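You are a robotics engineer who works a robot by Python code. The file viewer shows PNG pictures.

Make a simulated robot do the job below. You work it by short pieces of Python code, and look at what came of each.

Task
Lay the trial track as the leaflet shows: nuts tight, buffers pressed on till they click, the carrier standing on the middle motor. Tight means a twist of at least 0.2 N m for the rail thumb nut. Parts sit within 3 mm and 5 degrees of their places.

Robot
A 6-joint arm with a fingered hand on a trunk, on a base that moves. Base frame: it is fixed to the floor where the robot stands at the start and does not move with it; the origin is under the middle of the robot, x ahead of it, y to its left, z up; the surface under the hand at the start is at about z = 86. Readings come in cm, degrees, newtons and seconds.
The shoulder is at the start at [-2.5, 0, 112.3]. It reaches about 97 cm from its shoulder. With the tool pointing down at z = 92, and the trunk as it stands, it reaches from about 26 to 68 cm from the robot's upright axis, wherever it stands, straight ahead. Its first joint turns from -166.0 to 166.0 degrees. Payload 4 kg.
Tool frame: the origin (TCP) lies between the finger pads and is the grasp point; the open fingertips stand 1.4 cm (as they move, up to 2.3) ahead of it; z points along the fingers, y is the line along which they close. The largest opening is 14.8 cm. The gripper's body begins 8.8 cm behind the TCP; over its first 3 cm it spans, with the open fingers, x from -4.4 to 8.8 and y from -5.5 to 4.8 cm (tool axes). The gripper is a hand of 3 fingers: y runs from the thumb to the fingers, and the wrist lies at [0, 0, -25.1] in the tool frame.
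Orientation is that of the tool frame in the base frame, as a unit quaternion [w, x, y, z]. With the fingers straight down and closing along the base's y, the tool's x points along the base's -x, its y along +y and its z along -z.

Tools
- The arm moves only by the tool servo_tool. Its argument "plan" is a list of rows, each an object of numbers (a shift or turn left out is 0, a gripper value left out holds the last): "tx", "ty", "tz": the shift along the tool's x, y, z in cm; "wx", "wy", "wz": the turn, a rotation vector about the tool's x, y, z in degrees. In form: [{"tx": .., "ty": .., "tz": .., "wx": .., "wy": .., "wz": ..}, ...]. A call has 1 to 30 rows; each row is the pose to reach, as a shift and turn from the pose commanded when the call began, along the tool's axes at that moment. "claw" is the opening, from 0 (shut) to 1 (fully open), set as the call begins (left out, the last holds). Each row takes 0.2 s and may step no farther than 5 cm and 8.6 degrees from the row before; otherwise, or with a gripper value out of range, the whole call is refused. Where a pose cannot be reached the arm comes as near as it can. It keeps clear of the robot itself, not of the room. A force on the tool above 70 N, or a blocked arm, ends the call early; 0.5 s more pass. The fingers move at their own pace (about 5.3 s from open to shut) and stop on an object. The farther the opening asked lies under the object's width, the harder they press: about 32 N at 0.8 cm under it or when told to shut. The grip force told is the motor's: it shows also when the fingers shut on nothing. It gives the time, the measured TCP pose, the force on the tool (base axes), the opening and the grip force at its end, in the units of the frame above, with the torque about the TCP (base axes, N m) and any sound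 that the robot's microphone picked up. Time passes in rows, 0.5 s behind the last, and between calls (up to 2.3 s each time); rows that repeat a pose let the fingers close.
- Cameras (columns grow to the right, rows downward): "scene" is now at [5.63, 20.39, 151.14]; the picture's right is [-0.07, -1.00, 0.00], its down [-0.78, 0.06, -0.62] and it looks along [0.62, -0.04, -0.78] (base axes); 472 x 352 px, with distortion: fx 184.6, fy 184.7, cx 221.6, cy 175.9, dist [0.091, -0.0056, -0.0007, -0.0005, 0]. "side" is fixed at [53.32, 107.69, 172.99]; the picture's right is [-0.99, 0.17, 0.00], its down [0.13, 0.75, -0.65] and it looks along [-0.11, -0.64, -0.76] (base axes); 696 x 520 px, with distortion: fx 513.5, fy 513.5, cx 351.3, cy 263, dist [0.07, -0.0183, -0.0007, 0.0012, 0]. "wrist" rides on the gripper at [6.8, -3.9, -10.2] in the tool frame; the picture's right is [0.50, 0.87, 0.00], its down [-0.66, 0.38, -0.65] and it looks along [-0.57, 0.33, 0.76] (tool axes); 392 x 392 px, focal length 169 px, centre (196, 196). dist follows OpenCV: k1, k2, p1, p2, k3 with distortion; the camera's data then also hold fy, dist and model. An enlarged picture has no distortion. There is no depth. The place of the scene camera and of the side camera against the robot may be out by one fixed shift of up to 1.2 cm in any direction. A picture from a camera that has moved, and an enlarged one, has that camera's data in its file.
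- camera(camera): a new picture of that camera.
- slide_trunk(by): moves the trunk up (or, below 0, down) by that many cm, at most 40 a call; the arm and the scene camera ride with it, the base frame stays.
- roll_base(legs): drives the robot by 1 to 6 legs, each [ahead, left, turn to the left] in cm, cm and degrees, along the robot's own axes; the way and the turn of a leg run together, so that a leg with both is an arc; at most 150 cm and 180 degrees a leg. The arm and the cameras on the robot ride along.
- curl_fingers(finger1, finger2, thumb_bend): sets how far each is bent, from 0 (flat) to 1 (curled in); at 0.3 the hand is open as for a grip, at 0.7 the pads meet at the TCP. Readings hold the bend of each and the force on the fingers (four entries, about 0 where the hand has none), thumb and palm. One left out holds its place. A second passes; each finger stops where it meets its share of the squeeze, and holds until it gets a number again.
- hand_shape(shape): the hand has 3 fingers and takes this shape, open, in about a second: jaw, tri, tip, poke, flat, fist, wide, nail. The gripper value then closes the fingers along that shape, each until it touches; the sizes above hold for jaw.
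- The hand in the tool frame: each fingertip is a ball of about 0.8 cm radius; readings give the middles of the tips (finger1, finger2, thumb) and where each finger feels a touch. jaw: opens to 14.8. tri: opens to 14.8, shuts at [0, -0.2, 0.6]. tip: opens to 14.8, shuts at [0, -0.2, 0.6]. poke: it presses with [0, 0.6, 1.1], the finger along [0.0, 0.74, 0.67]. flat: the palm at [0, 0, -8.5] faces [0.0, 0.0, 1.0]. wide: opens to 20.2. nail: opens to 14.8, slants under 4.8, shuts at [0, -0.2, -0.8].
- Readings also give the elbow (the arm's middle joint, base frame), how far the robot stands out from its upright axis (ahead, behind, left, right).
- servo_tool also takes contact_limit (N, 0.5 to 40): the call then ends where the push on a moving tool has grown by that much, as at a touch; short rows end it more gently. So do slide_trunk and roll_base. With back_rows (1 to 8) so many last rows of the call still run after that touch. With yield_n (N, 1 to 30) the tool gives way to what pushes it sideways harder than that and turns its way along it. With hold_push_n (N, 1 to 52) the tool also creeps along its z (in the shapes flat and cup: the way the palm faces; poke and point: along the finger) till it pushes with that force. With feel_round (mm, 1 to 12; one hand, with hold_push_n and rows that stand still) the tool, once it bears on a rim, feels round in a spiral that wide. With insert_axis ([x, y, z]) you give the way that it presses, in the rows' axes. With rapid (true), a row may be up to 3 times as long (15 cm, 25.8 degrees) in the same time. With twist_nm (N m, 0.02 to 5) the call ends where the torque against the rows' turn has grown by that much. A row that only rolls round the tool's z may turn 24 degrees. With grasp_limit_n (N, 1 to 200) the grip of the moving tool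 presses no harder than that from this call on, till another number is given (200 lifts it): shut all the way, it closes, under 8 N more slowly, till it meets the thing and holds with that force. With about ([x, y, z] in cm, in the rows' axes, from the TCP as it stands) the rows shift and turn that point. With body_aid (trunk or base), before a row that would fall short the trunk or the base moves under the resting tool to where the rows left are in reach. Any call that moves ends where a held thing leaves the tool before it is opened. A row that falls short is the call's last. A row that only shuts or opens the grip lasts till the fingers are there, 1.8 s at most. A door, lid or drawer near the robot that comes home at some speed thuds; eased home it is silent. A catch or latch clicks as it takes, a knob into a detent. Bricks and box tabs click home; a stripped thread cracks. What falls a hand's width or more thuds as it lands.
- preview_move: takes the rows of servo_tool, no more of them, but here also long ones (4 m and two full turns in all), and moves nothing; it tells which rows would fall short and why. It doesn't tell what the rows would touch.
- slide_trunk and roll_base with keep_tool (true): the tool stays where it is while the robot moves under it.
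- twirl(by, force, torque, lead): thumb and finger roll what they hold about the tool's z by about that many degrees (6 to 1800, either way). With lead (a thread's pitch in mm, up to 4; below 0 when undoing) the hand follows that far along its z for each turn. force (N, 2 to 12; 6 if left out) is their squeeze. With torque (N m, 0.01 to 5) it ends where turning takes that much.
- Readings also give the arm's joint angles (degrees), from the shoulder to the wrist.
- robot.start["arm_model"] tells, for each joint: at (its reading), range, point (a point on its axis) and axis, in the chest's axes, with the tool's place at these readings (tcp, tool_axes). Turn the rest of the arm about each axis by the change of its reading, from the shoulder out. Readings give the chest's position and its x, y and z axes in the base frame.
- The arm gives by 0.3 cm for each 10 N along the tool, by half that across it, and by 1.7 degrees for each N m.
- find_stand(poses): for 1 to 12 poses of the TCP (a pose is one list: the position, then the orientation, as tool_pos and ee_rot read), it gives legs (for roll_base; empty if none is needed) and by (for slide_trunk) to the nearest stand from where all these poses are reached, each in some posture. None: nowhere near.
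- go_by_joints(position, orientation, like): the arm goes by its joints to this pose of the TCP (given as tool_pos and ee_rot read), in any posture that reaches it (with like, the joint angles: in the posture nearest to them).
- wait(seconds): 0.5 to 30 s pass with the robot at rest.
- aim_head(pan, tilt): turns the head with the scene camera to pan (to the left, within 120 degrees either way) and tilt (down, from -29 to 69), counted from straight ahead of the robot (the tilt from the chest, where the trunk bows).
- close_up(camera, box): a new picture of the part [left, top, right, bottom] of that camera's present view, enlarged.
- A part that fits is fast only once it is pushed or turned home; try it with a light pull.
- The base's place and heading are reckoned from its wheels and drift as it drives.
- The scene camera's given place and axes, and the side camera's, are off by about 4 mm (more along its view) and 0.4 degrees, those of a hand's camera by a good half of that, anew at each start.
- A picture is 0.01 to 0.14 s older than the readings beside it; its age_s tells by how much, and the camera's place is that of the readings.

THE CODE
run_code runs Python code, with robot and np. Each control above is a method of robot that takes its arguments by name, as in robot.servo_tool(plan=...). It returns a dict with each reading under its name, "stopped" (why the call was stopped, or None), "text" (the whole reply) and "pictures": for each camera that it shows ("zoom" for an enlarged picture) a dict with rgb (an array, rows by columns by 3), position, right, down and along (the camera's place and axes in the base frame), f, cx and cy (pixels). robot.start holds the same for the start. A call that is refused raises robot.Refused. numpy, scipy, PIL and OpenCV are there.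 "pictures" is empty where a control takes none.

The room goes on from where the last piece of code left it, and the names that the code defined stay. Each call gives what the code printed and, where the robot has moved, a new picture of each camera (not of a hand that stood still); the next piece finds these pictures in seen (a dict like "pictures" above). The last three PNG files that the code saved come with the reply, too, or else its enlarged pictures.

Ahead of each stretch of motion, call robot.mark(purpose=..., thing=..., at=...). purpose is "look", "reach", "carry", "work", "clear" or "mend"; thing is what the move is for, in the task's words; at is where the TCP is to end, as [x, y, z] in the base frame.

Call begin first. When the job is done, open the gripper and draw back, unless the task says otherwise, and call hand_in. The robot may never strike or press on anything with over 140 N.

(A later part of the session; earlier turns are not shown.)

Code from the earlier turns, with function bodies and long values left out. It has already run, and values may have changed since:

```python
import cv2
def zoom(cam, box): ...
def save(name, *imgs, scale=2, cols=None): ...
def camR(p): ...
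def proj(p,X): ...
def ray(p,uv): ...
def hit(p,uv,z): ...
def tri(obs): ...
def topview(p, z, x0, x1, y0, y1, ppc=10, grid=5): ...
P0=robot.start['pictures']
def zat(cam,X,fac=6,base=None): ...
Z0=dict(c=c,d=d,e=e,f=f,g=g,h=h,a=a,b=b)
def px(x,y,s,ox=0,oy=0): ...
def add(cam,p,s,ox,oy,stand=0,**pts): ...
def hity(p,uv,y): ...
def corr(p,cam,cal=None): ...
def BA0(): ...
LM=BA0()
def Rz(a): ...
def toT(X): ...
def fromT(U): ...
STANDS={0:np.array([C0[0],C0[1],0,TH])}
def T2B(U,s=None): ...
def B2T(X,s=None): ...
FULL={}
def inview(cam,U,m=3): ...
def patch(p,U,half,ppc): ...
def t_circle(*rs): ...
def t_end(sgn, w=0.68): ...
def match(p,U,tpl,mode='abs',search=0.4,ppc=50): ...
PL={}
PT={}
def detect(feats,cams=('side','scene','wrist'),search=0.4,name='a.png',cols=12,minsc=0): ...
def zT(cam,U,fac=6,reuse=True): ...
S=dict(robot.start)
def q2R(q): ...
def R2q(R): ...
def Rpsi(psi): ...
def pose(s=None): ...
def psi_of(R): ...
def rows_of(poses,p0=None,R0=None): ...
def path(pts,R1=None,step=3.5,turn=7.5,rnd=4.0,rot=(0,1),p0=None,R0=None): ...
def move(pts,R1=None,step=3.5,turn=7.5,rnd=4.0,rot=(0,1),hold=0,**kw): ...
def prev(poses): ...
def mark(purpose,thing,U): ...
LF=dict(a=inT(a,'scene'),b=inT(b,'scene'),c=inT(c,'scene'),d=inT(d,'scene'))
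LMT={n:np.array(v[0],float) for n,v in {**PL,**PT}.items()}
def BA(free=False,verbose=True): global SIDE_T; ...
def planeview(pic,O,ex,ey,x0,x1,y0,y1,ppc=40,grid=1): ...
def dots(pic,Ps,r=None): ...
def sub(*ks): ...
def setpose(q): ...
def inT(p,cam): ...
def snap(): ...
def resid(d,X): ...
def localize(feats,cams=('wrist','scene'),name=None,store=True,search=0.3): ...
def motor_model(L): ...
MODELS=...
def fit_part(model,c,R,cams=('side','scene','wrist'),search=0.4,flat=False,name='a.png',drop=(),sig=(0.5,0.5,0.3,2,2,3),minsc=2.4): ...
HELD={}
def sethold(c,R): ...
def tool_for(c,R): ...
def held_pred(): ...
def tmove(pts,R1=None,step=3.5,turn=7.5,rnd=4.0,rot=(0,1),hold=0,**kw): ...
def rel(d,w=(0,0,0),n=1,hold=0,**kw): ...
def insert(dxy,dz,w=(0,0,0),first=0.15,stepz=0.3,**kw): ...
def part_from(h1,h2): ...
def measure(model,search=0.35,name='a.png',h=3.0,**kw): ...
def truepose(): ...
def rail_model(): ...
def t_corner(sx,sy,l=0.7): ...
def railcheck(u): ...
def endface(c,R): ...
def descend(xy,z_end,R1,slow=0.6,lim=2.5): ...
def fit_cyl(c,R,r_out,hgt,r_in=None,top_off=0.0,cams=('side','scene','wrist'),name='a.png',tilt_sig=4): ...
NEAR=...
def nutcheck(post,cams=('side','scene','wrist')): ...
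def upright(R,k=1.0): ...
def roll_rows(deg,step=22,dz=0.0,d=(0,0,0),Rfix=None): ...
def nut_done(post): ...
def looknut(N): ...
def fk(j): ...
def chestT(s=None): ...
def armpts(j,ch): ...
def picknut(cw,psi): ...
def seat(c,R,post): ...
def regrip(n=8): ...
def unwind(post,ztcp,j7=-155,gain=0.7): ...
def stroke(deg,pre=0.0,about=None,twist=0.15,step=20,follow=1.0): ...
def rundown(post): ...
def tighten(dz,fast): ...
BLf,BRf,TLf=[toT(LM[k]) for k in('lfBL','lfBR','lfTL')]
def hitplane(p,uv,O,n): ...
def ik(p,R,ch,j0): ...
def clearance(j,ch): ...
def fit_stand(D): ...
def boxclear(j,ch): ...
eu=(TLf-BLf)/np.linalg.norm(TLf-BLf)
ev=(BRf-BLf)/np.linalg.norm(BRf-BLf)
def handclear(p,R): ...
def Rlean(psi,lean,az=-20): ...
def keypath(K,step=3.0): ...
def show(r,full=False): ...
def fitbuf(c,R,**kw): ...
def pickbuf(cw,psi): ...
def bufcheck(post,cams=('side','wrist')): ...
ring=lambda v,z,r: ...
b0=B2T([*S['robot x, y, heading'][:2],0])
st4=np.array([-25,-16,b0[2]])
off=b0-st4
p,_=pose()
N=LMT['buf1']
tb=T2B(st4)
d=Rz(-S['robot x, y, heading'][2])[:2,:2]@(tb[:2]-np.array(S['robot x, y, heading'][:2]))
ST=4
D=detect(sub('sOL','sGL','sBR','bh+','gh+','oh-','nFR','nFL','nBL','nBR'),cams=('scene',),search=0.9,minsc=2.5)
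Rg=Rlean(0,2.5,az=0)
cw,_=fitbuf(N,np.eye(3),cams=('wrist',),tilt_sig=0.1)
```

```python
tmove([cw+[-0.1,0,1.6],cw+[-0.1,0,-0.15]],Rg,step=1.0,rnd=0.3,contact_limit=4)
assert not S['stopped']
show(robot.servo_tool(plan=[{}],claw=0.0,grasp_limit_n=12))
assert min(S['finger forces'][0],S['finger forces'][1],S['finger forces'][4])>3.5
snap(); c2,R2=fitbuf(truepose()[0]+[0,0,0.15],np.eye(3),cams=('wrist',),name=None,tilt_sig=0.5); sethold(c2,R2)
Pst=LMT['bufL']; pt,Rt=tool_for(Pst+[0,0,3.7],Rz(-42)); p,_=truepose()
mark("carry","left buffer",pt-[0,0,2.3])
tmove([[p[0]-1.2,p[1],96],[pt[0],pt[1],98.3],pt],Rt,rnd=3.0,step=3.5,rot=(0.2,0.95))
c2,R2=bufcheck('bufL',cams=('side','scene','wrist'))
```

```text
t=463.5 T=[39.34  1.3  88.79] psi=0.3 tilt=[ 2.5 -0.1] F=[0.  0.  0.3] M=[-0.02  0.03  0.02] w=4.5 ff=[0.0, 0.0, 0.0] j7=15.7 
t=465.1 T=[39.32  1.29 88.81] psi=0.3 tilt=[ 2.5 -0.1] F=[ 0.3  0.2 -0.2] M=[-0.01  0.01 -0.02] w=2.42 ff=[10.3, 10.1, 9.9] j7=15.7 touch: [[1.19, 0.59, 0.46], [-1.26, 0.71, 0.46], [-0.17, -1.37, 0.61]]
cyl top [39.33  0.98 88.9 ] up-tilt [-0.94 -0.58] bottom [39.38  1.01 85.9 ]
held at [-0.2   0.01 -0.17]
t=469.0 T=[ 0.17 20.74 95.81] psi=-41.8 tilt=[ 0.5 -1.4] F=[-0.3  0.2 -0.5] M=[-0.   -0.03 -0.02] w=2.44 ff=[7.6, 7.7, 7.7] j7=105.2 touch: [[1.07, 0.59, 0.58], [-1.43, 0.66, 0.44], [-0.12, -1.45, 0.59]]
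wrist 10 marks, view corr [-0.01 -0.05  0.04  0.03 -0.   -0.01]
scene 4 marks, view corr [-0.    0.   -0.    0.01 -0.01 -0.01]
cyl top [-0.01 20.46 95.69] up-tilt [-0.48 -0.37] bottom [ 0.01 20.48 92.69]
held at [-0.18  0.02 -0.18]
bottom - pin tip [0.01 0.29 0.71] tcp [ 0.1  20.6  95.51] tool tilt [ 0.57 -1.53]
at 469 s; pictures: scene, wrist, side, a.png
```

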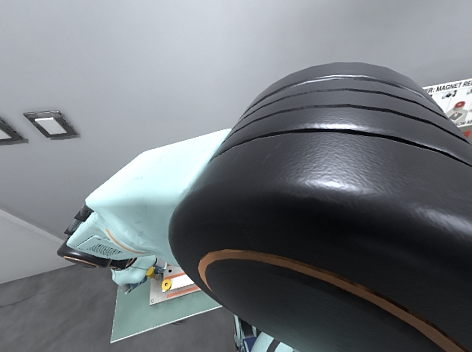

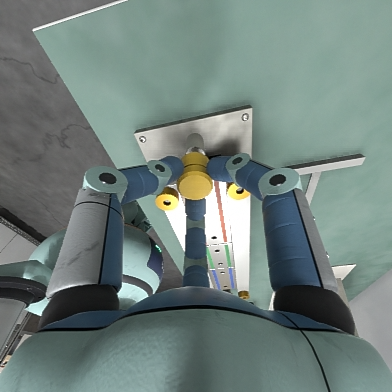

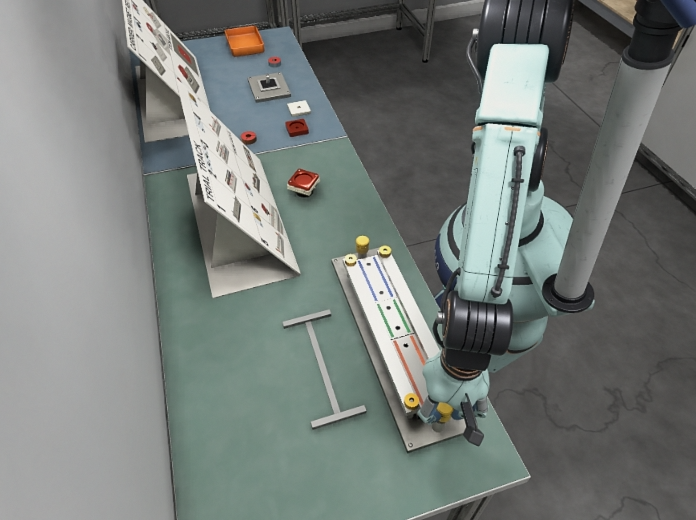

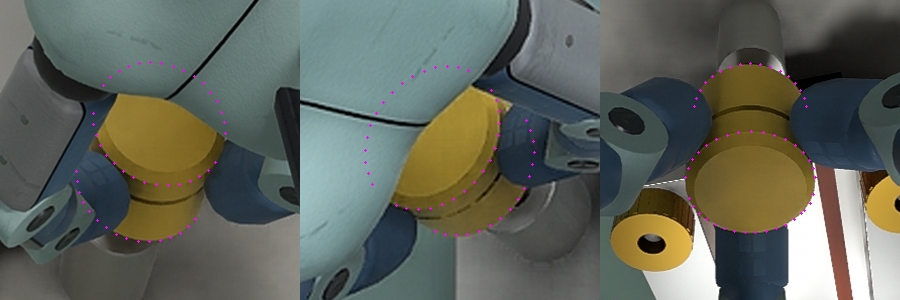

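```python
rel([-0.01,-0.28,-0.45],n=2)
c2,R2=bufcheck('bufL',cams=('side','scene','wrist'))
e=np.array([0,20.2,91.98])-(c2-3*R2[:,2]); assert np.abs(e[:2]).max()<0.2
mark("work","left buffer",truepose()[0]+[e[0],e[1],e[2]-1.6])
insert(e[:2],-e[2]+1.6+0.4,first=0.1,stepz=0.3,contact_limit=6)
c2,R2=bufcheck('bufL',cams=('side','scene','wrist'))
```

```text
t=469.7 T=[ 0.21 20.25 95.26] psi=-41.8 tilt=[ 0.5 -1.4] F=[-0.1  1.  -1.1] M=[0.02 0.04 0.01] w=2.43 ff=[7.3, 7.6, 7.6] j7=105.0 touch: [[1.12, 0.6, 0.62], [-1.37, 0.82, 0.51], [-0.06, -1.47, 0.63]]
wrist 10 marks, view corr [ 0.01  0.08 -0.03 -0.    0.04 -0.06]
scene 4 marks, view corr [-0.    0.   -0.01  0.01 -0.02 -0.02]
cyl top [ 0.01 20.06 95.3 ] up-tilt [-0.56 -0.69] bottom [ 0.03 20.1  92.3 ]
held at [-0.18  0.01 -0.18]
bottom - pin tip [ 0.04 -0.09  0.32] tcp [ 0.12 20.21 95.12] tool tilt [ 0.52 -1.46]
t=472.3 T=[ 0.32 20.37 93.39] psi=-41.8 tilt=[ 0.4 -1.4] F=[0.4 0.  0.7] M=[ 0.01  0.01 -0.01] w=2.51 ff=[9.7, 10.7, 11.0] j7=105.6 touch: [[1.09, 0.55, 0.64], [-1.33, 0.73, 0.42], [-0.09, -1.5, 0.6]] | heard: snap | stopped in row 9: the force on the tool changed by as much as was asked; th
wrist 8 marks, view corr [ 0.05  0.07  0.07  0.    0.04 -0.01]
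scene 4 marks, view corr [-0.    0.   -0.01  0.01 -0.    0.01]
cyl top [ 0.01 20.21 93.4 ] up-tilt [ 0.27 -0.13] bottom [-0.01 20.22 90.4 ]
held at [-0.16 -0.   -0.24]
bottom - pin tip [-0.01  0.03 -1.58] tcp [ 0.12 20.32 93.16] tool tilt [ 0.63 -1.46]
at 472 s; pictures: scene, wrist, side, a.png
```

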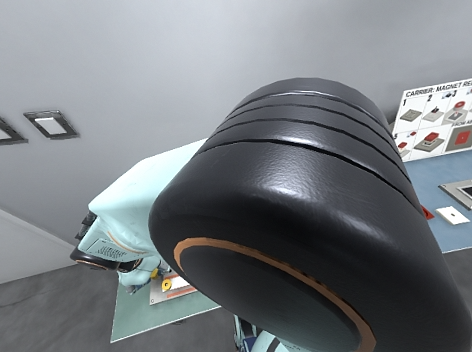

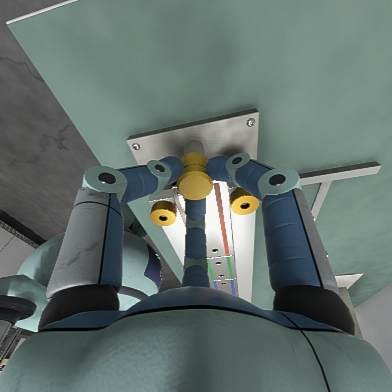

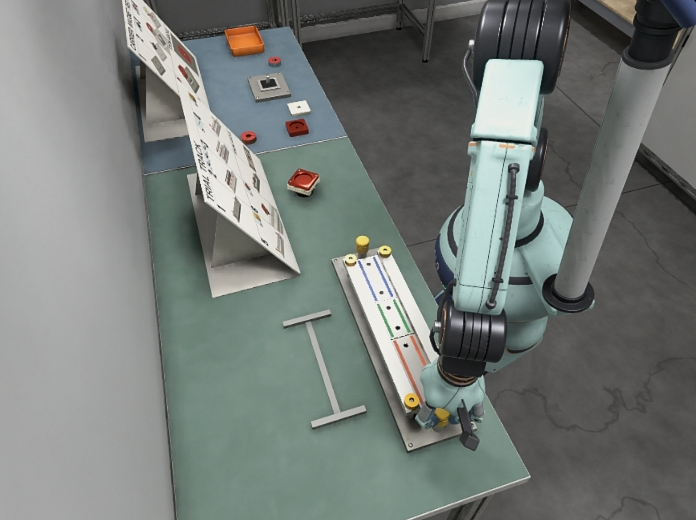

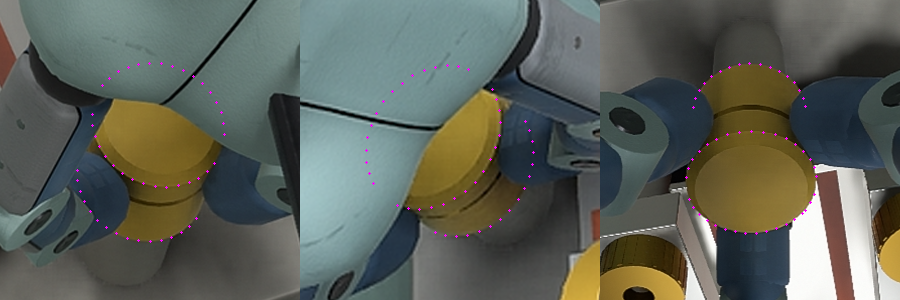

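```python
r=show(robot.servo_tool(plan=[dict(tz=-0.1)]+[dict(tz=-0.2)]*3)); print(r.get('mean force'))
def leaf(pic,s0,s1,t0,t1,ppc): return planeview(pic,BLf,ev,-eu,s0,s1,-t1,-t0,ppc=ppc,grid=0)
A1=leaf(LF['above'],31,41.5,5,9.5,150); A2=leaf(LF['above_sc'],31,41.5,5,9.5,150); A3=leaf(LF['d'],31,41.5,5,9.5,150)
save('a.png',A1,A2,A3,cols=1,scale=0.8)
snap(); zs=zT('side',[6.2,-47.4,88.5],6,reuse=False)
save('b.png',leaf(LF['six'],11,21,1.5,11.5,70),cv2.resize(zs['rgb'][120:400,200:500],(700,653),interpolation=cv2.INTER_CUBIC),scale=1)
ST_=ST; ST=0; hw=inT(Z0['h'],'wrist'); ST=ST_
save('c.png',topview(hw,90.1,1,11.5,-52.5,-42,ppc=55,grid=0),topview(zs,90.1,1,11.5,-52.5,-42,ppc=55,grid=0),topview(LF['carrier'],90.1,1,11.5,-52.5,-42,ppc=55,grid=0),scale=1)
```

```text
t=473.3 T=[ 0.33 20.36 93.44] psi=-41.8 tilt=[ 0.4 -1.4] F=[ 0.4  0.4 -3.3] M=[0.03 0.02 0.04] w=2.45 ff=[9.2, 9.5, 9.7] j7=105.6 touch: [[1.07, 0.62, 0.56], [-1.29, 0.65, 0.52], [-0.11, -1.36, 0.48]]
[0.2, 1.05, -2.59]
at 473 s; pictures: scene, wrist, side, a.png, b.png, c.png
```

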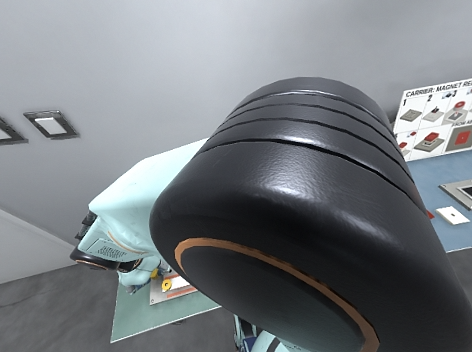

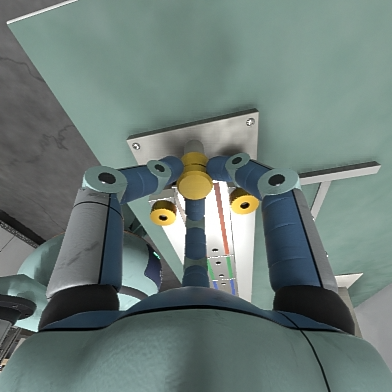

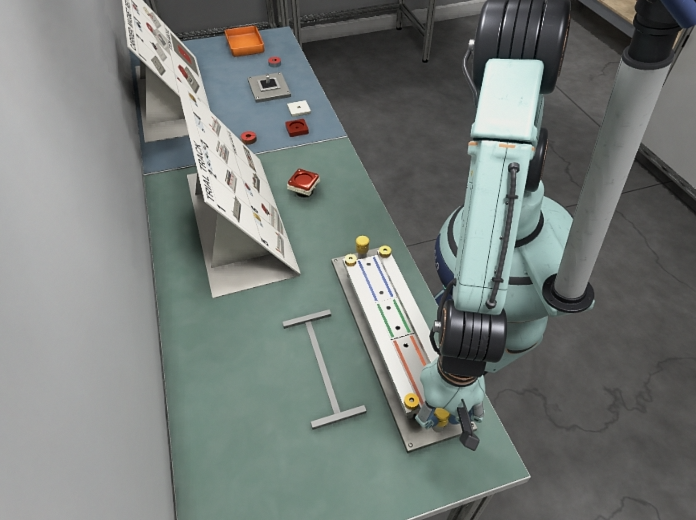

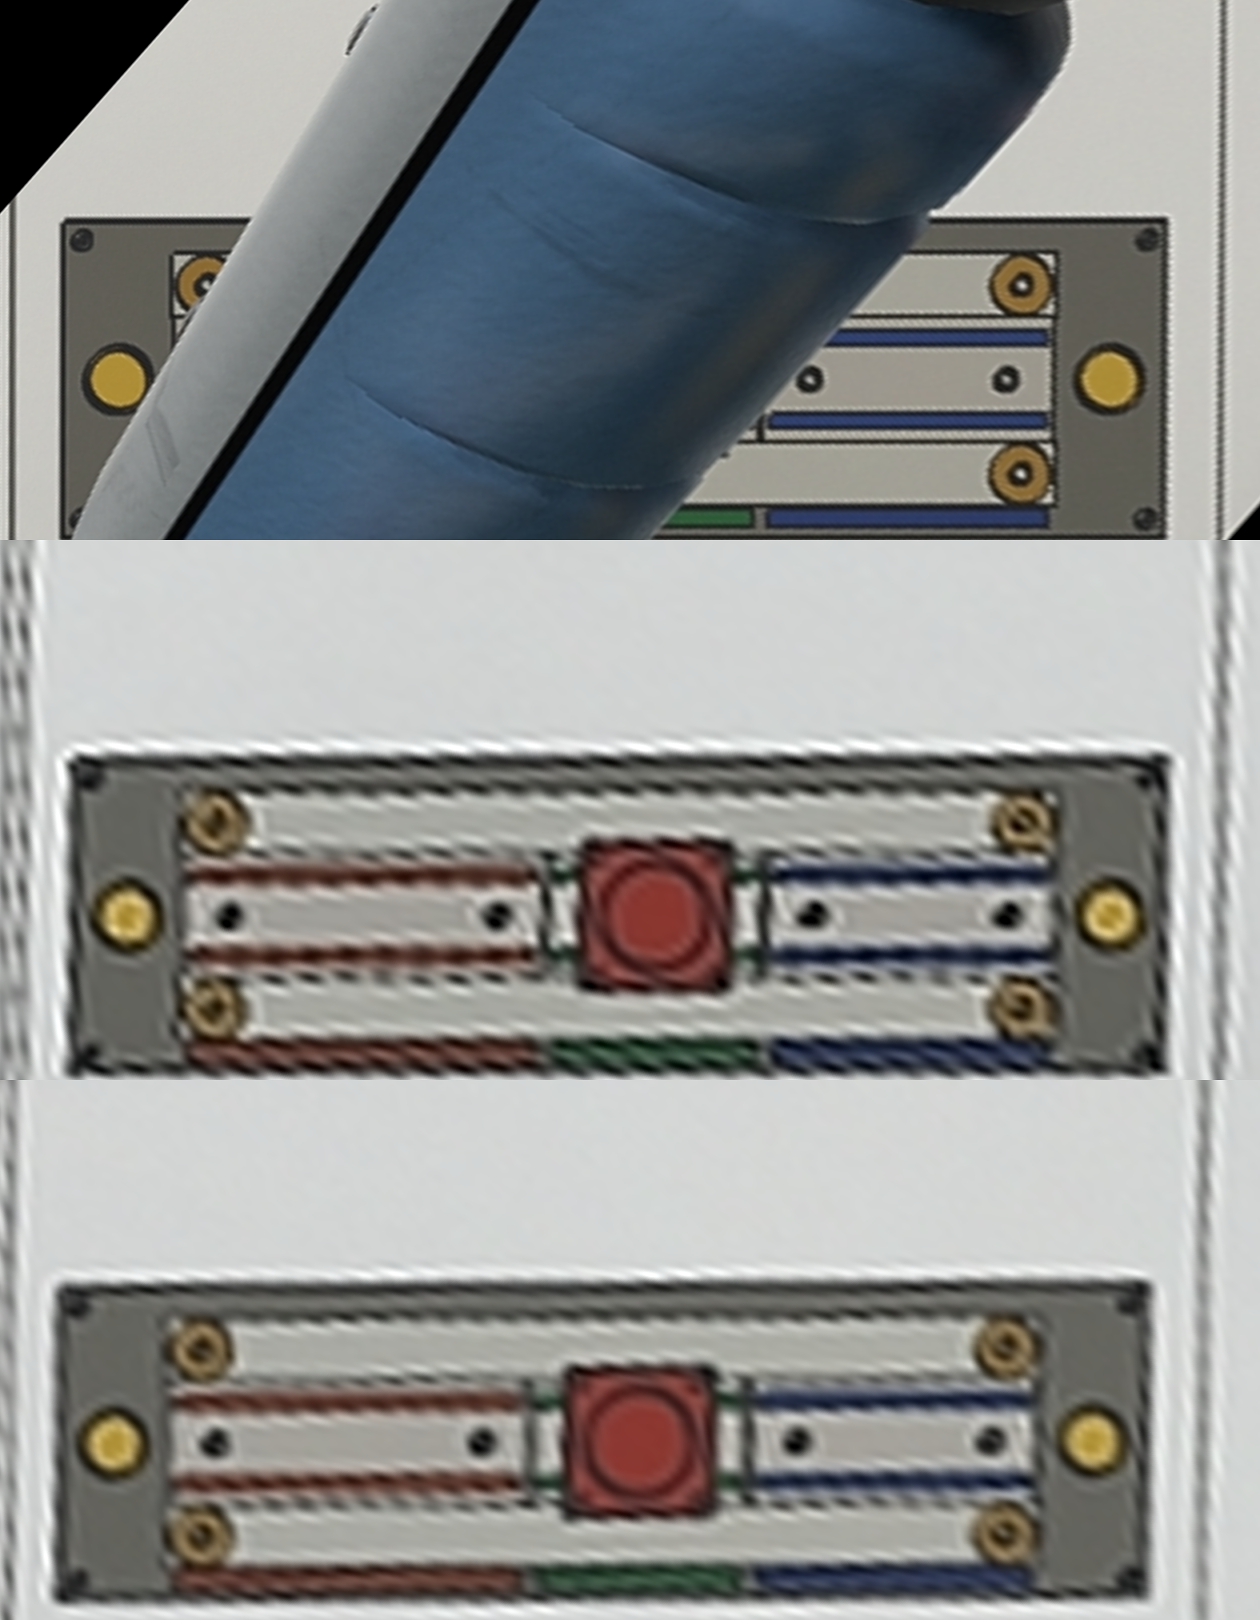

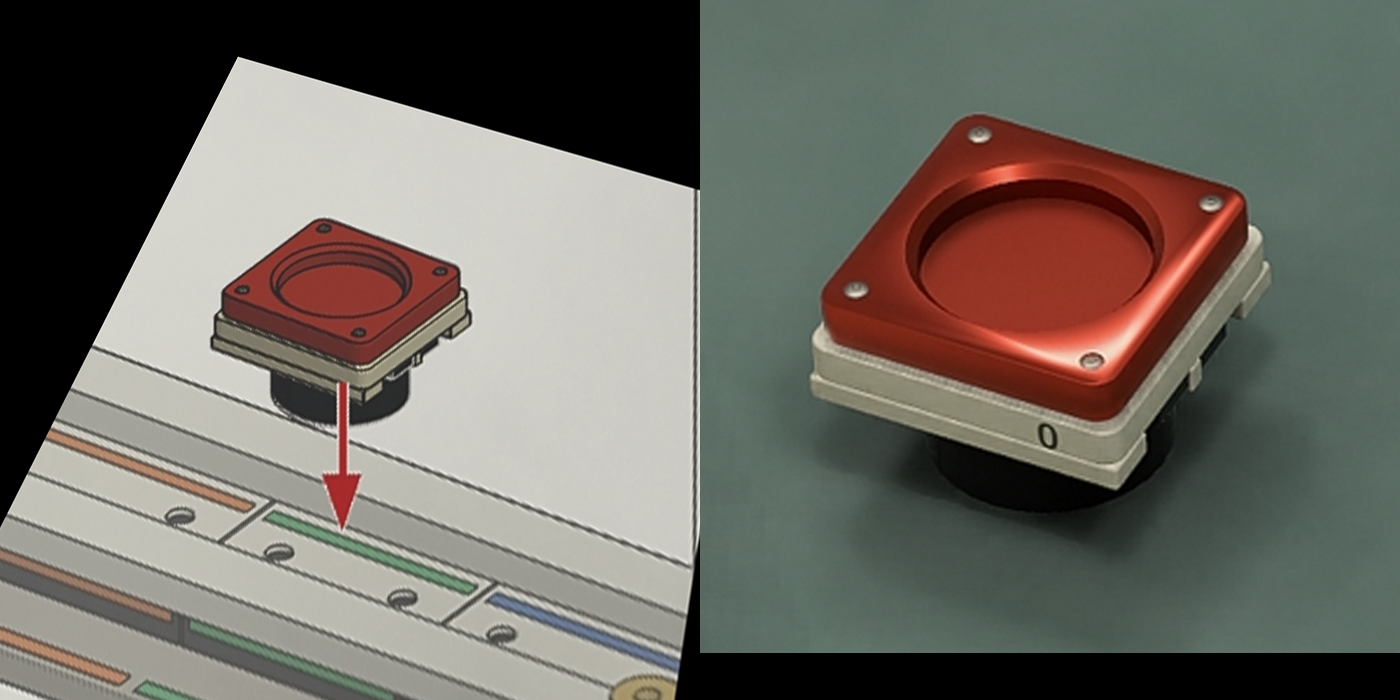

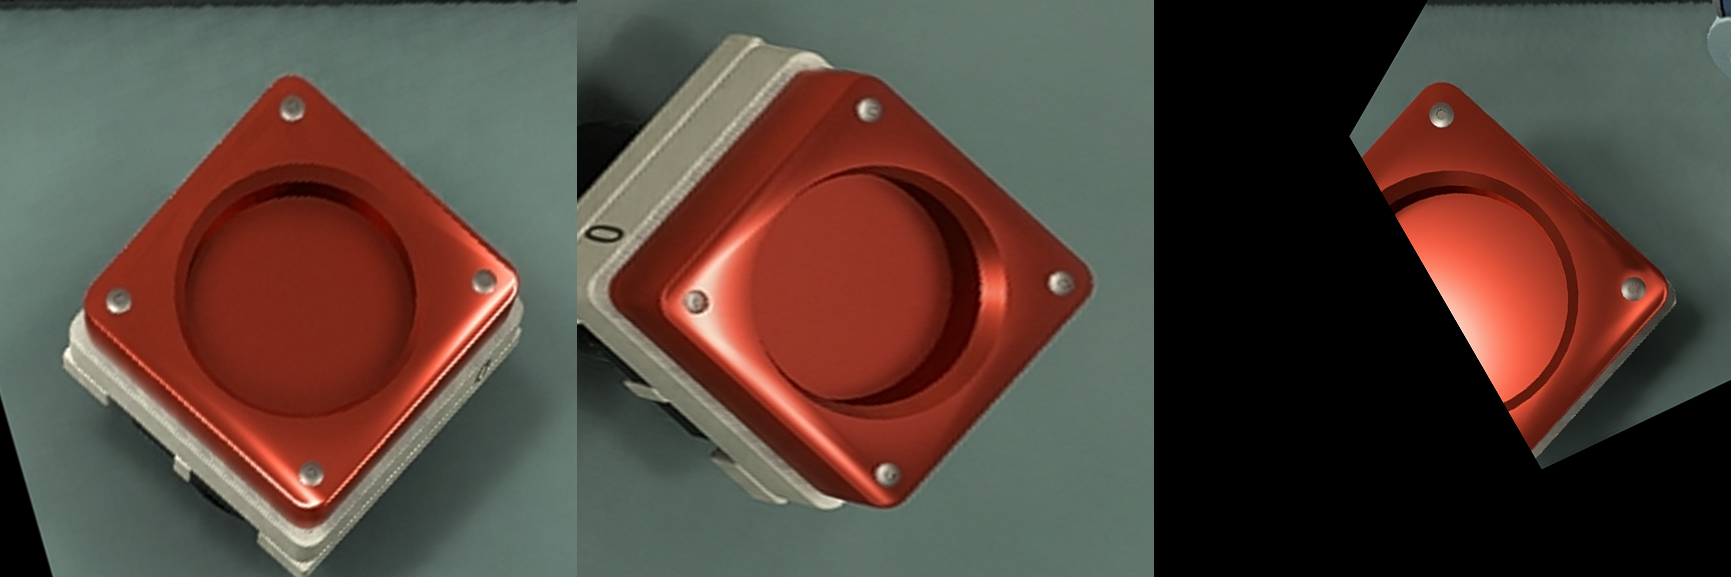

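```python
PL.pop('bufL')
MODELS['carrier']={f"s{sx:+d}{sy:+d}":([2.35*sx,2.35*sy,0.02],t_circle(0.225),'abs') for sx in(1,-1) for sy in(1,-1)}
MODELS['carrier']['ring']=([0,0,0],t_circle(2.3),'abs')
cc=np.mean([toT(LM['cs%d'%i_]) for i_ in(1,2,3,4)],0); cc[2]=90.08; Rc_=Rz(138)
cc,Rc_=fit_part('carrier',cc,Rc_,flat=True,cams=('side',),name='b.png',search=0.2)
g=cc+Rc_@[0,2.58,0.02]; ps=psi_of(Rc_); print(g,ps)
p,_=pose()
mark("clear","left buffer",[p[0],p[1],97])
show(robot.curl_fingers(finger1=0.535,finger2=0.535,thumb_bend=0.355))
mark("reach","carrier",g)
p,_=pose(); P=path([[p[0],p[1],98],[8,-14,98],[g[0],g[1],97],[g[0],g[1],92.6]],Rpsi(ps),rnd=2.5,rot=(0.06,0.92),step=3.8)
tx=prev(P).split('\n')[0]; print(len(P),tx); assert 'every row' in tx
show(robot.servo_tool(plan=rows_of(P))); print(S['fingertips'])
snap(); cw,Rw=fit_part('carrier',cc,Rc_,cams=('wrist',),search=0.5,sig=(.5,.5,.3,.2,.2,3)); sethold(cw,Rw); print(truepose()[0],psi_of(truepose()[1]))
save('c.png',zT('wrist',cw-[0,0,1.5],2.5,reuse=False)['rgb'],scale=1.5)
```

```text
carrier c [  6.18 -47.49  90.08] yaw 137.94 up-tilt [-0. -0.] n ['sis+1+1', 'sis+1-1', 'sis-1+1', 'sis-1-1', 'siring'] maxres 0.010
[  4.45 -49.4   90.1 ] -132.0610201439299
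t=474.6 T=[ 0.17 20.42 93.5 ] psi=-41.8 tilt=[ 0.4 -1.4] F=[ 1.2  0.  -0.4] M=[0.01 0.01 0.03] w=6.67 ff=[0.1, 0.0, 0.0] j7=105.6 
23 every row is in reach
t=479.6 T=[  4.56 -49.37  92.39] psi=-132.1 tilt=[0.  0.4] F=[-0.9 -0.5  0.3] M=[0.02 0.02 0.  ] w=8.76 ff=[0.0, 0.0, 0.0] j7=78.0 
[[3.39, 1.92, 0.63], [-3.4, 2.04, 0.59], [0.04, -7.69, 0.53]]
carrier c [  6.13 -47.28  90.17] yaw 137.97 up-tilt [ 0.02 -0.  ] n ['wrs+1+1', 'wrs+1-1', 'wrs-1+1', 'wrs-1-1', 'wrring'] maxres 0.032
held at [-0.1  -2.59  2.07]
[  4.48 -49.28  92.24] -132.0136770500225
at 480 s; pictures: scene, wrist, side, b.png, a.png, c.png
```

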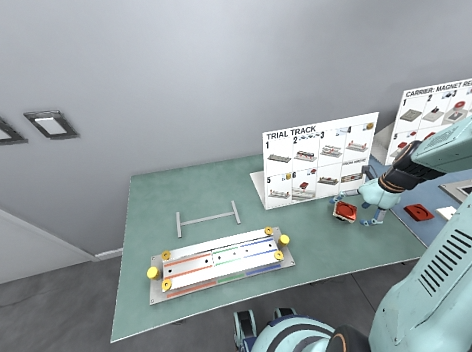

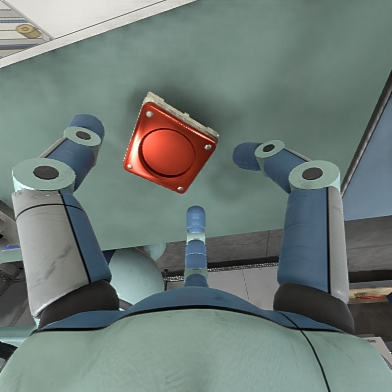

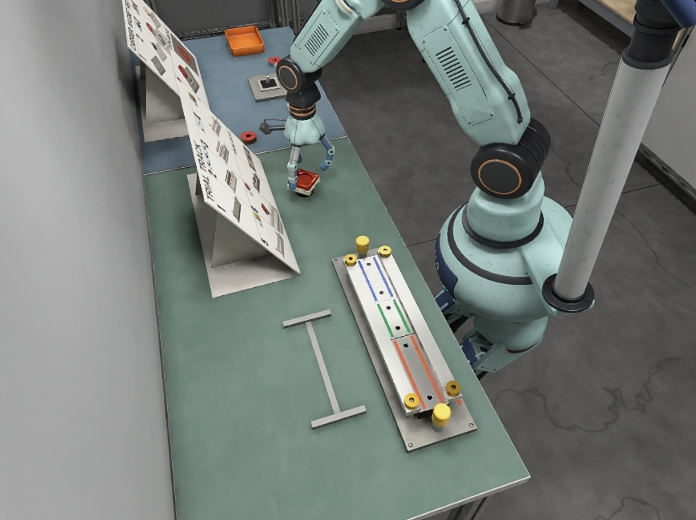

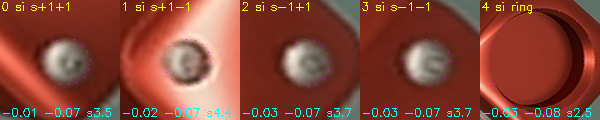

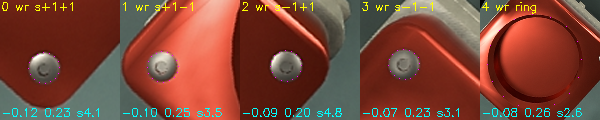

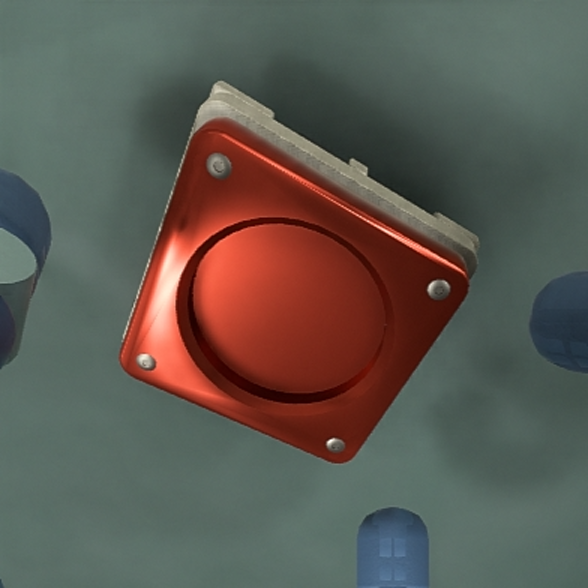

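```python
tmove([cw+Rw@[0,2.58,-0.05]],Rpsi(psi_of(Rw)),step=0.9,contact_limit=3)
assert not S['stopped']
show(robot.curl_fingers(finger1=0.655,finger2=0.655,thumb_bend=0.448)); print(S['fingertips'])
snap(); c2,R2=fit_part('carrier',cw,Rw,cams=('wrist',),search=0.7,sig=(.5,.5,.3,3,3,3)); sethold(c2,R2)
```

```text
t=480.9 T=[  4.43 -49.29  90.44] psi=-132.1 tilt=[-0.   0.3] F=[0.3 0.6 0.6] M=[-0.04  0.02  0.02] w=8.76 ff=[0.0, 0.0, 0.0] j7=77.5 
t=482.2 T=[  4.43 -49.27  90.45] psi=-132.1 tilt=[-0.1  0.2] F=[ 0.5 -0.2  0.4] M=[0.01 0.05 0.01] w=6.24 ff=[3.3, 3.6, 7.3] j7=77.6 touch: [[2.41, 1.04, 0.79], [-2.36, 0.96, 0.81], [-0.04, -5.25, 0.59]]
[[2.42, 1.67, 0.73], [-2.4, 1.61, 0.8], [-0.01, -5.74, 0.49]]
carrier c [  5.76 -47.64  90.13] yaw 137.78 up-tilt [-0.71 -0.85] n ['wrs+1+1', 'wrs+1-1', 'wrs-1+1', 'wrs-1-1', 'wrring'] maxres 0.010
held at [-0.06 -2.07  0.05]
at 482 s; pictures: scene, wrist, side, a.png
```

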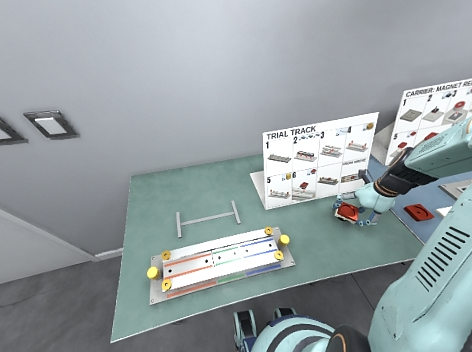

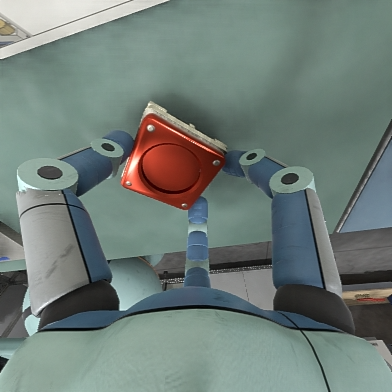

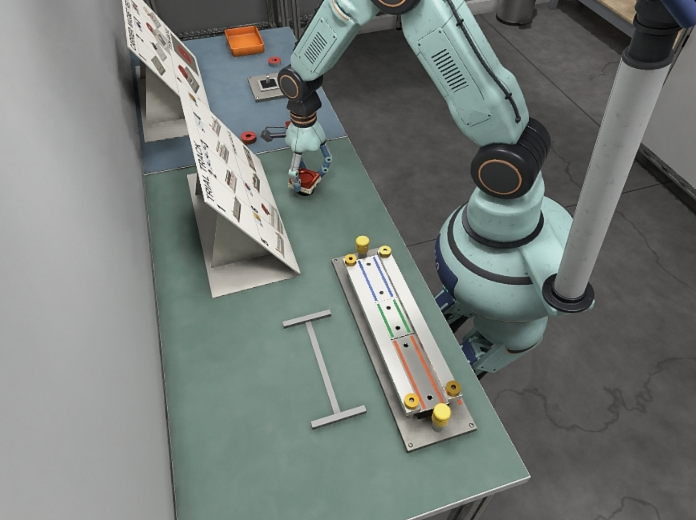

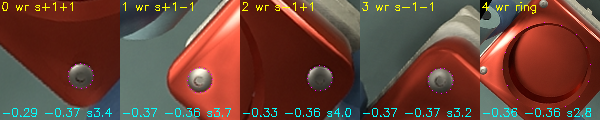

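```python
pt,Rt=tool_for([0,-1.5,96.4],Rz(-90)); print(pt,psi_of(Rt))
mark("carry","carrier",pt-[0,0,2.05])
t_old=HELD['t'].copy()
rel([0,0,1.2],n=2)
snap(); c2,R2=fit_part('carrier',*held_pred(),cams=('wrist',),search=0.5,sig=(.5,.5,.3,3,3,3),name=None); sethold(c2,R2)
assert np.linalg.norm(HELD['t']-t_old)<0.25 and S['finger forces'][4]>5 and S['wrist_force'][2]>-3.5
pt,Rt=tool_for([0,-1.5,96.4],Rz(-90)); p,R=truepose()
P=path([[p[0],p[1],100],[6,-22,100],[pt[0],pt[1],99.5],pt],Rt,rnd=3,rot=(0.1,0.92),step=3.2,p0=p,R0=R)
tx=robot.preview_move(plan=rows_of(P,p,R))['text'].split('\n')[0]; print(len(P),tx); assert 'every row' in tx
show(robot.servo_tool(plan=rows_of(P,p,R)))
c2,R2=measure('carrier',search=0.4,h=4.38,sig=(.5,.5,.3,3,3,3))
```

```text
[ 2.06 -1.44 96.49] 0.19455082006213373
t=483.1 T=[  4.3  -49.29  91.52] psi=-132.1 tilt=[-0.1  0.2] F=[-1.2 -0.3 -3. ] M=[-0.03  0.01  0.03] w=6.24 ff=[3.7, 4.0, 7.7] j7=77.7 touch: [[2.4, 1.07, 0.91], [-2.33, 1.12, 0.9], [0.06, -5.11, 0.65]]
carrier c [  5.6  -47.73  91.16] yaw 137.97 up-tilt [-1.23 -0.95] n ['wrs+1+1', 'wrs+1-1', 'wrs-1+1', 'wrs-1-1', 'wrring'] maxres 0.019
held at [-0.04 -1.99  0.14]
24 every row is in reach
t=488.3 T=[ 2.33 -1.49 96.84] psi=0.2 tilt=[ 1.7 -0.5] F=[-0.  -0.2 -1.4] M=[ 0.   -0.04 -0.03] w=6.25 ff=[3.6, 4.1, 7.8] j7=35.7 touch: [[2.42, 1.14, 0.92], [-2.37, 1.12, 0.97], [0.06, -5.11, 0.6]]
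wrist 5 marks, view corr [ 0.04  0.    0.02 -0.03 -0.06  0.05]
scene 18 marks, view corr [-0.01  0.01 -0.01  0.02  0.   -0.  ]
carrier c [ 0.23 -1.57 96.39] yaw -89.86 up-tilt [0.17 0.34] n ['sis-1-1', 'siring', 'scs+1-1', 'scs-1-1', 'wrs+1+1', 'wrs-1+1', 'wrring'] maxres 0.008
held at [-0.05 -1.98  0.14]
bottom [ 0.22 -1.6  92.01]
at 488 s; pictures: scene, wrist, side, a.png
```

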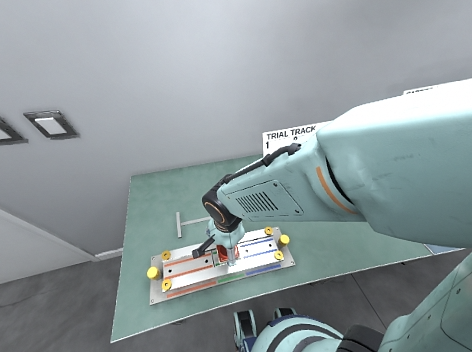

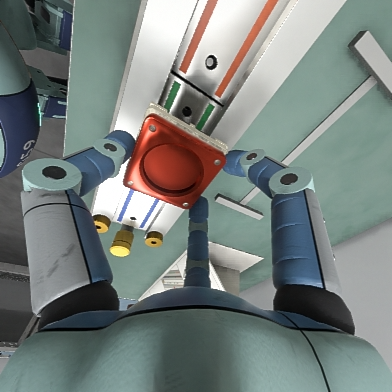

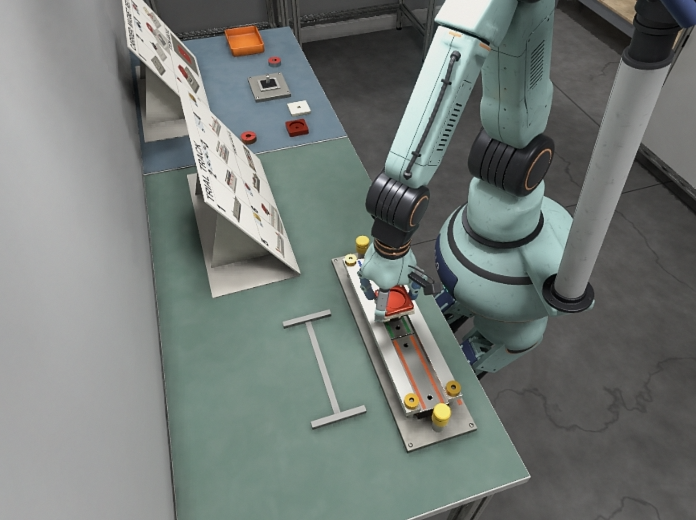

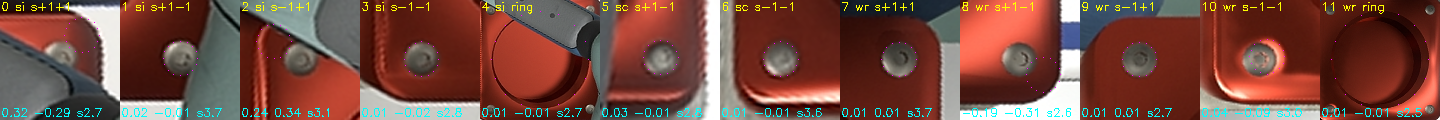

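```python
insert([-0.22,0.09],2.35,w=(0,0,-0.1),first=0.2,stepz=0.3,contact_limit=4)
c2,R2=measure('carrier',search=0.25,h=4.38,sig=(.5,.5,.3,3,3,3))
```

```text
t=490.8 T=[ 2.07 -1.43 94.65] psi=0.2 tilt=[ 1.7 -0.4] F=[ 1.4 -0.1 -0.8] M=[0.02 0.02 0.01] w=6.25 ff=[3.9, 4.0, 7.6] j7=37.0 touch: [[2.45, 1.1, 0.92], [-2.37, 1.11, 0.98], [-0.03, -5.06, 0.61]] | stopped in row 9: the force on the tool changed by as much as was asked; th
wrist 4 marks, view corr [ 0.03  0.01  0.05  0.11 -0.02  0.01]
scene 18 marks, view corr [ 0.01  0.01 -0.01  0.01 -0.01 -0.  ]
carrier c [ 0.03 -1.55 94.32] yaw -89.69 up-tilt [-0.17 -0.07] n ['sis+1+1', 'sis+1-1', 'sis-1+1', 'sis-1-1', 'siring', 'scs+1-1', 'scs-1-1', 'wrs+1+1', 'wrs-1+1', 'wrs-1-1', 'wrring'] maxres 0.017
held at [-0.04 -1.97  0.13]
bottom [ 0.04 -1.54 89.94]
at 491 s; pictures: scene, wrist, side, a.png
```

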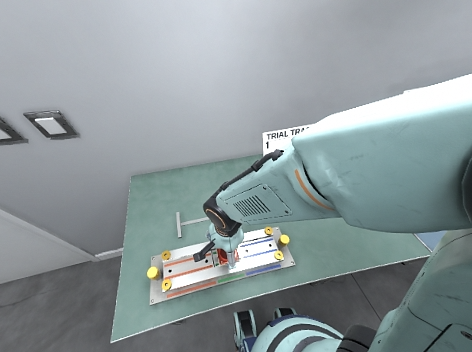

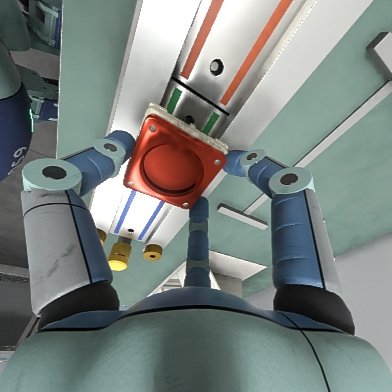

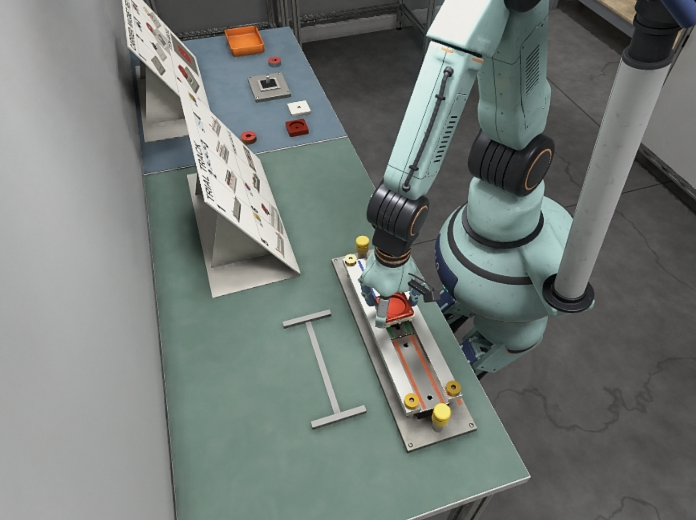

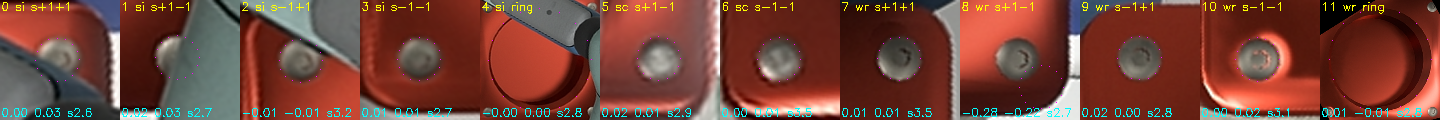

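```python
mark("clear","carrier",[7,-10,112])
show(robot.curl_fingers(finger1=0.48,finger2=0.48))
show(robot.curl_fingers(thumb_bend=0.34))
snap(); localize(sub(*NEAR)); c2,R2=fit_part('carrier',c2,R2,search=0.35,sig=(.5,.5,.05,.3,.3,3))
```

```text
t=492.0 T=[ 1.85 -1.41 94.71] psi=0.2 tilt=[ 1.7 -0.4] F=[0.  0.1 0. ] M=[-0.03  0.02 -0.01] w=7.62 ff=[0.0, 0.0, 0.1] j7=37.1 
t=493.3 T=[ 1.85 -1.43 94.7 ] psi=0.2 tilt=[ 1.7 -0.4] F=[ 0.  -0.4 -0.5] M=[-0.01 -0.02  0.01] w=9.0 ff=[0.0, 0.1, 0.1] j7=37.2 
wrist 4 marks, view corr [ 0.04 -0.04 -0.03  0.05 -0.03 -0.01]
scene 18 marks, view corr [-0.01  0.01 -0.01  0.01  0.    0.  ]
carrier c [ 0.12 -1.54 94.32] yaw -89.73 up-tilt [-0.1  -0.08] n ['sis+1+1', 'sis+1-1', 'sis-1-1', 'siring', 'scs+1-1', 'scs-1-1', 'wrs+1+1', 'wrs-1+1', 'wrring'] maxres 0.015
at 493 s; pictures: scene, wrist, side, a.png
```

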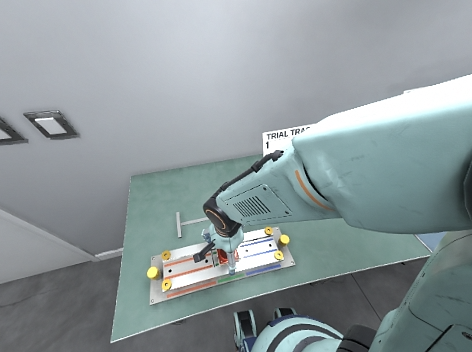

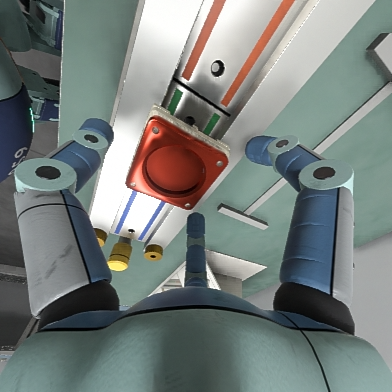

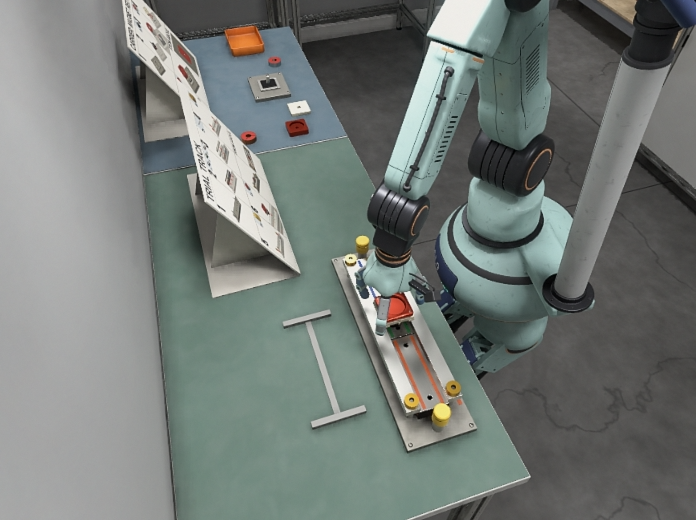

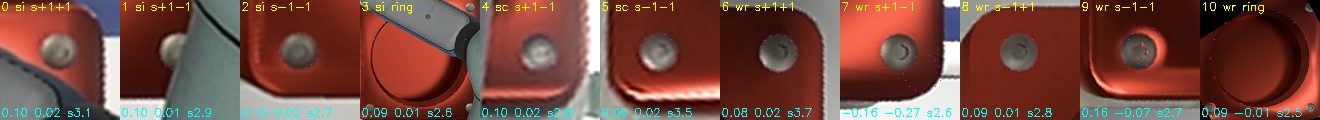

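```python
p,R=pose()
show(robot.servo_tool(plan=rows_of([(p+[0,0,z],R) for z in(0.8,2.4,4.5,6.5)])))
move([[6,-16,114]],Rpsi(0),claw=1.0,step=3)
snap(); localize(sub(*NEAR),cams=('scene','wrist'))
fit_part('carrier',c2,R2,search=0.2,sig=(.5,.5,.1,1,1,3),name=None)
for n_ in('nFL','nBL','nFR','nBR'): print(n_,end=' '); fit_cyl(LMT[n_],np.eye(3),1.21,1.2,0.42,cams=('side','scene'),name=None,tilt_sig=0.3)
for v in(20.2,-20.2): print('buffer',end=' '); fitbuf([0,v,93.38],np.eye(3),cams=('side','scene'),name=None,tilt_sig=0.3)
D=detect(sub('oh+','oh-','bh+','bh-'),cams=('side',),search=0.2,name=None); print([(d['n'],d['X'].round(2).tolist()) for d in D])
z1=zT('side',[0,0,89],2.3,reuse=False); z2=zT('scene',[0,0,89],2.6,reuse=False)
save('a.png',z1['rgb'],cv2.resize(z2['rgb'],None,fx=1.47,fy=1.47),scale=1.3)
now=inT(zoom("side",[0,0,348,260]),'side'); dif=np.abs(FULL['side']['rgb'].astype(int)-P0['side']['rgb']).clip(0,85).astype(np.uint8)*3
save('b.png',now['rgb'],dif,scale=1.2)
```

```text
t=494.6 T=[  2.13  -1.42 101.29] psi=0.2 tilt=[ 1.8 -0.5] F=[0.2 1.  0.3] M=[-0.01  0.    0.03] w=9.69 ff=[0.0, 0.0, 0.0] j7=34.3 
t=496.7 T=[  5.74 -15.79 113.87] psi=-0.4 tilt=[0. 0.] F=[-0.2 -0.6  0.3] M=[0.02 0.02 0.01] w=14.75 ff=[0.1, 0.0, 0.1] j7=0.4 
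scene 18 marks, view corr [ 0.   -0.01 -0.01 -0.01  0.    0.01]
wrist 6 marks, view corr [-0.05  0.    0.03  0.04 -0.02  0.06]
carrier c [ 0.12 -1.54 94.31] yaw -89.73 up-tilt [-0.08 -0.09] n ['sis+1+1', 'sis+1-1', 'sis-1+1', 'sis-1-1', 'siring', 'scs+1+1', 'scs+1-1', 'scs-1+1', 'scs-1-1', 'scring'] maxres 0.011
nFL cyl top [-3.85 16.6  92.58] up-tilt [0.07 0.07] bottom [-3.85 16.6  91.38]
nBL cyl top [ 3.85 16.6  92.59] up-tilt [-0.1  0.3] bottom [ 3.86 16.59 91.39]
nFR cyl top [ -3.85 -16.61  92.58] up-tilt [0.17 0.53] bottom [ -3.86 -16.62  91.38]
nBR cyl top [  3.85 -16.61  92.58] up-tilt [0.15 0.91] bottom [  3.85 -16.63  91.38]
buffer cyl top [ 0.01 20.2  93.39] up-tilt [-0.49  0.1 ] bottom [ 0.04 20.2  90.39]
buffer cyl top [  0.   -20.21  93.38] up-tilt [-0.03  0.26] bottom [  0.   -20.22  90.38]
[('oh+', [-0.03, 5.06, 89.96]), ('oh-', [-0.03, 16.05, 89.96]), ('bh+', [-0.0, -16.05, 89.96]), ('bh-', [0.0, -8.04, 89.96])]
at 497 s; pictures: scene, wrist, side, a.png, b.png
```

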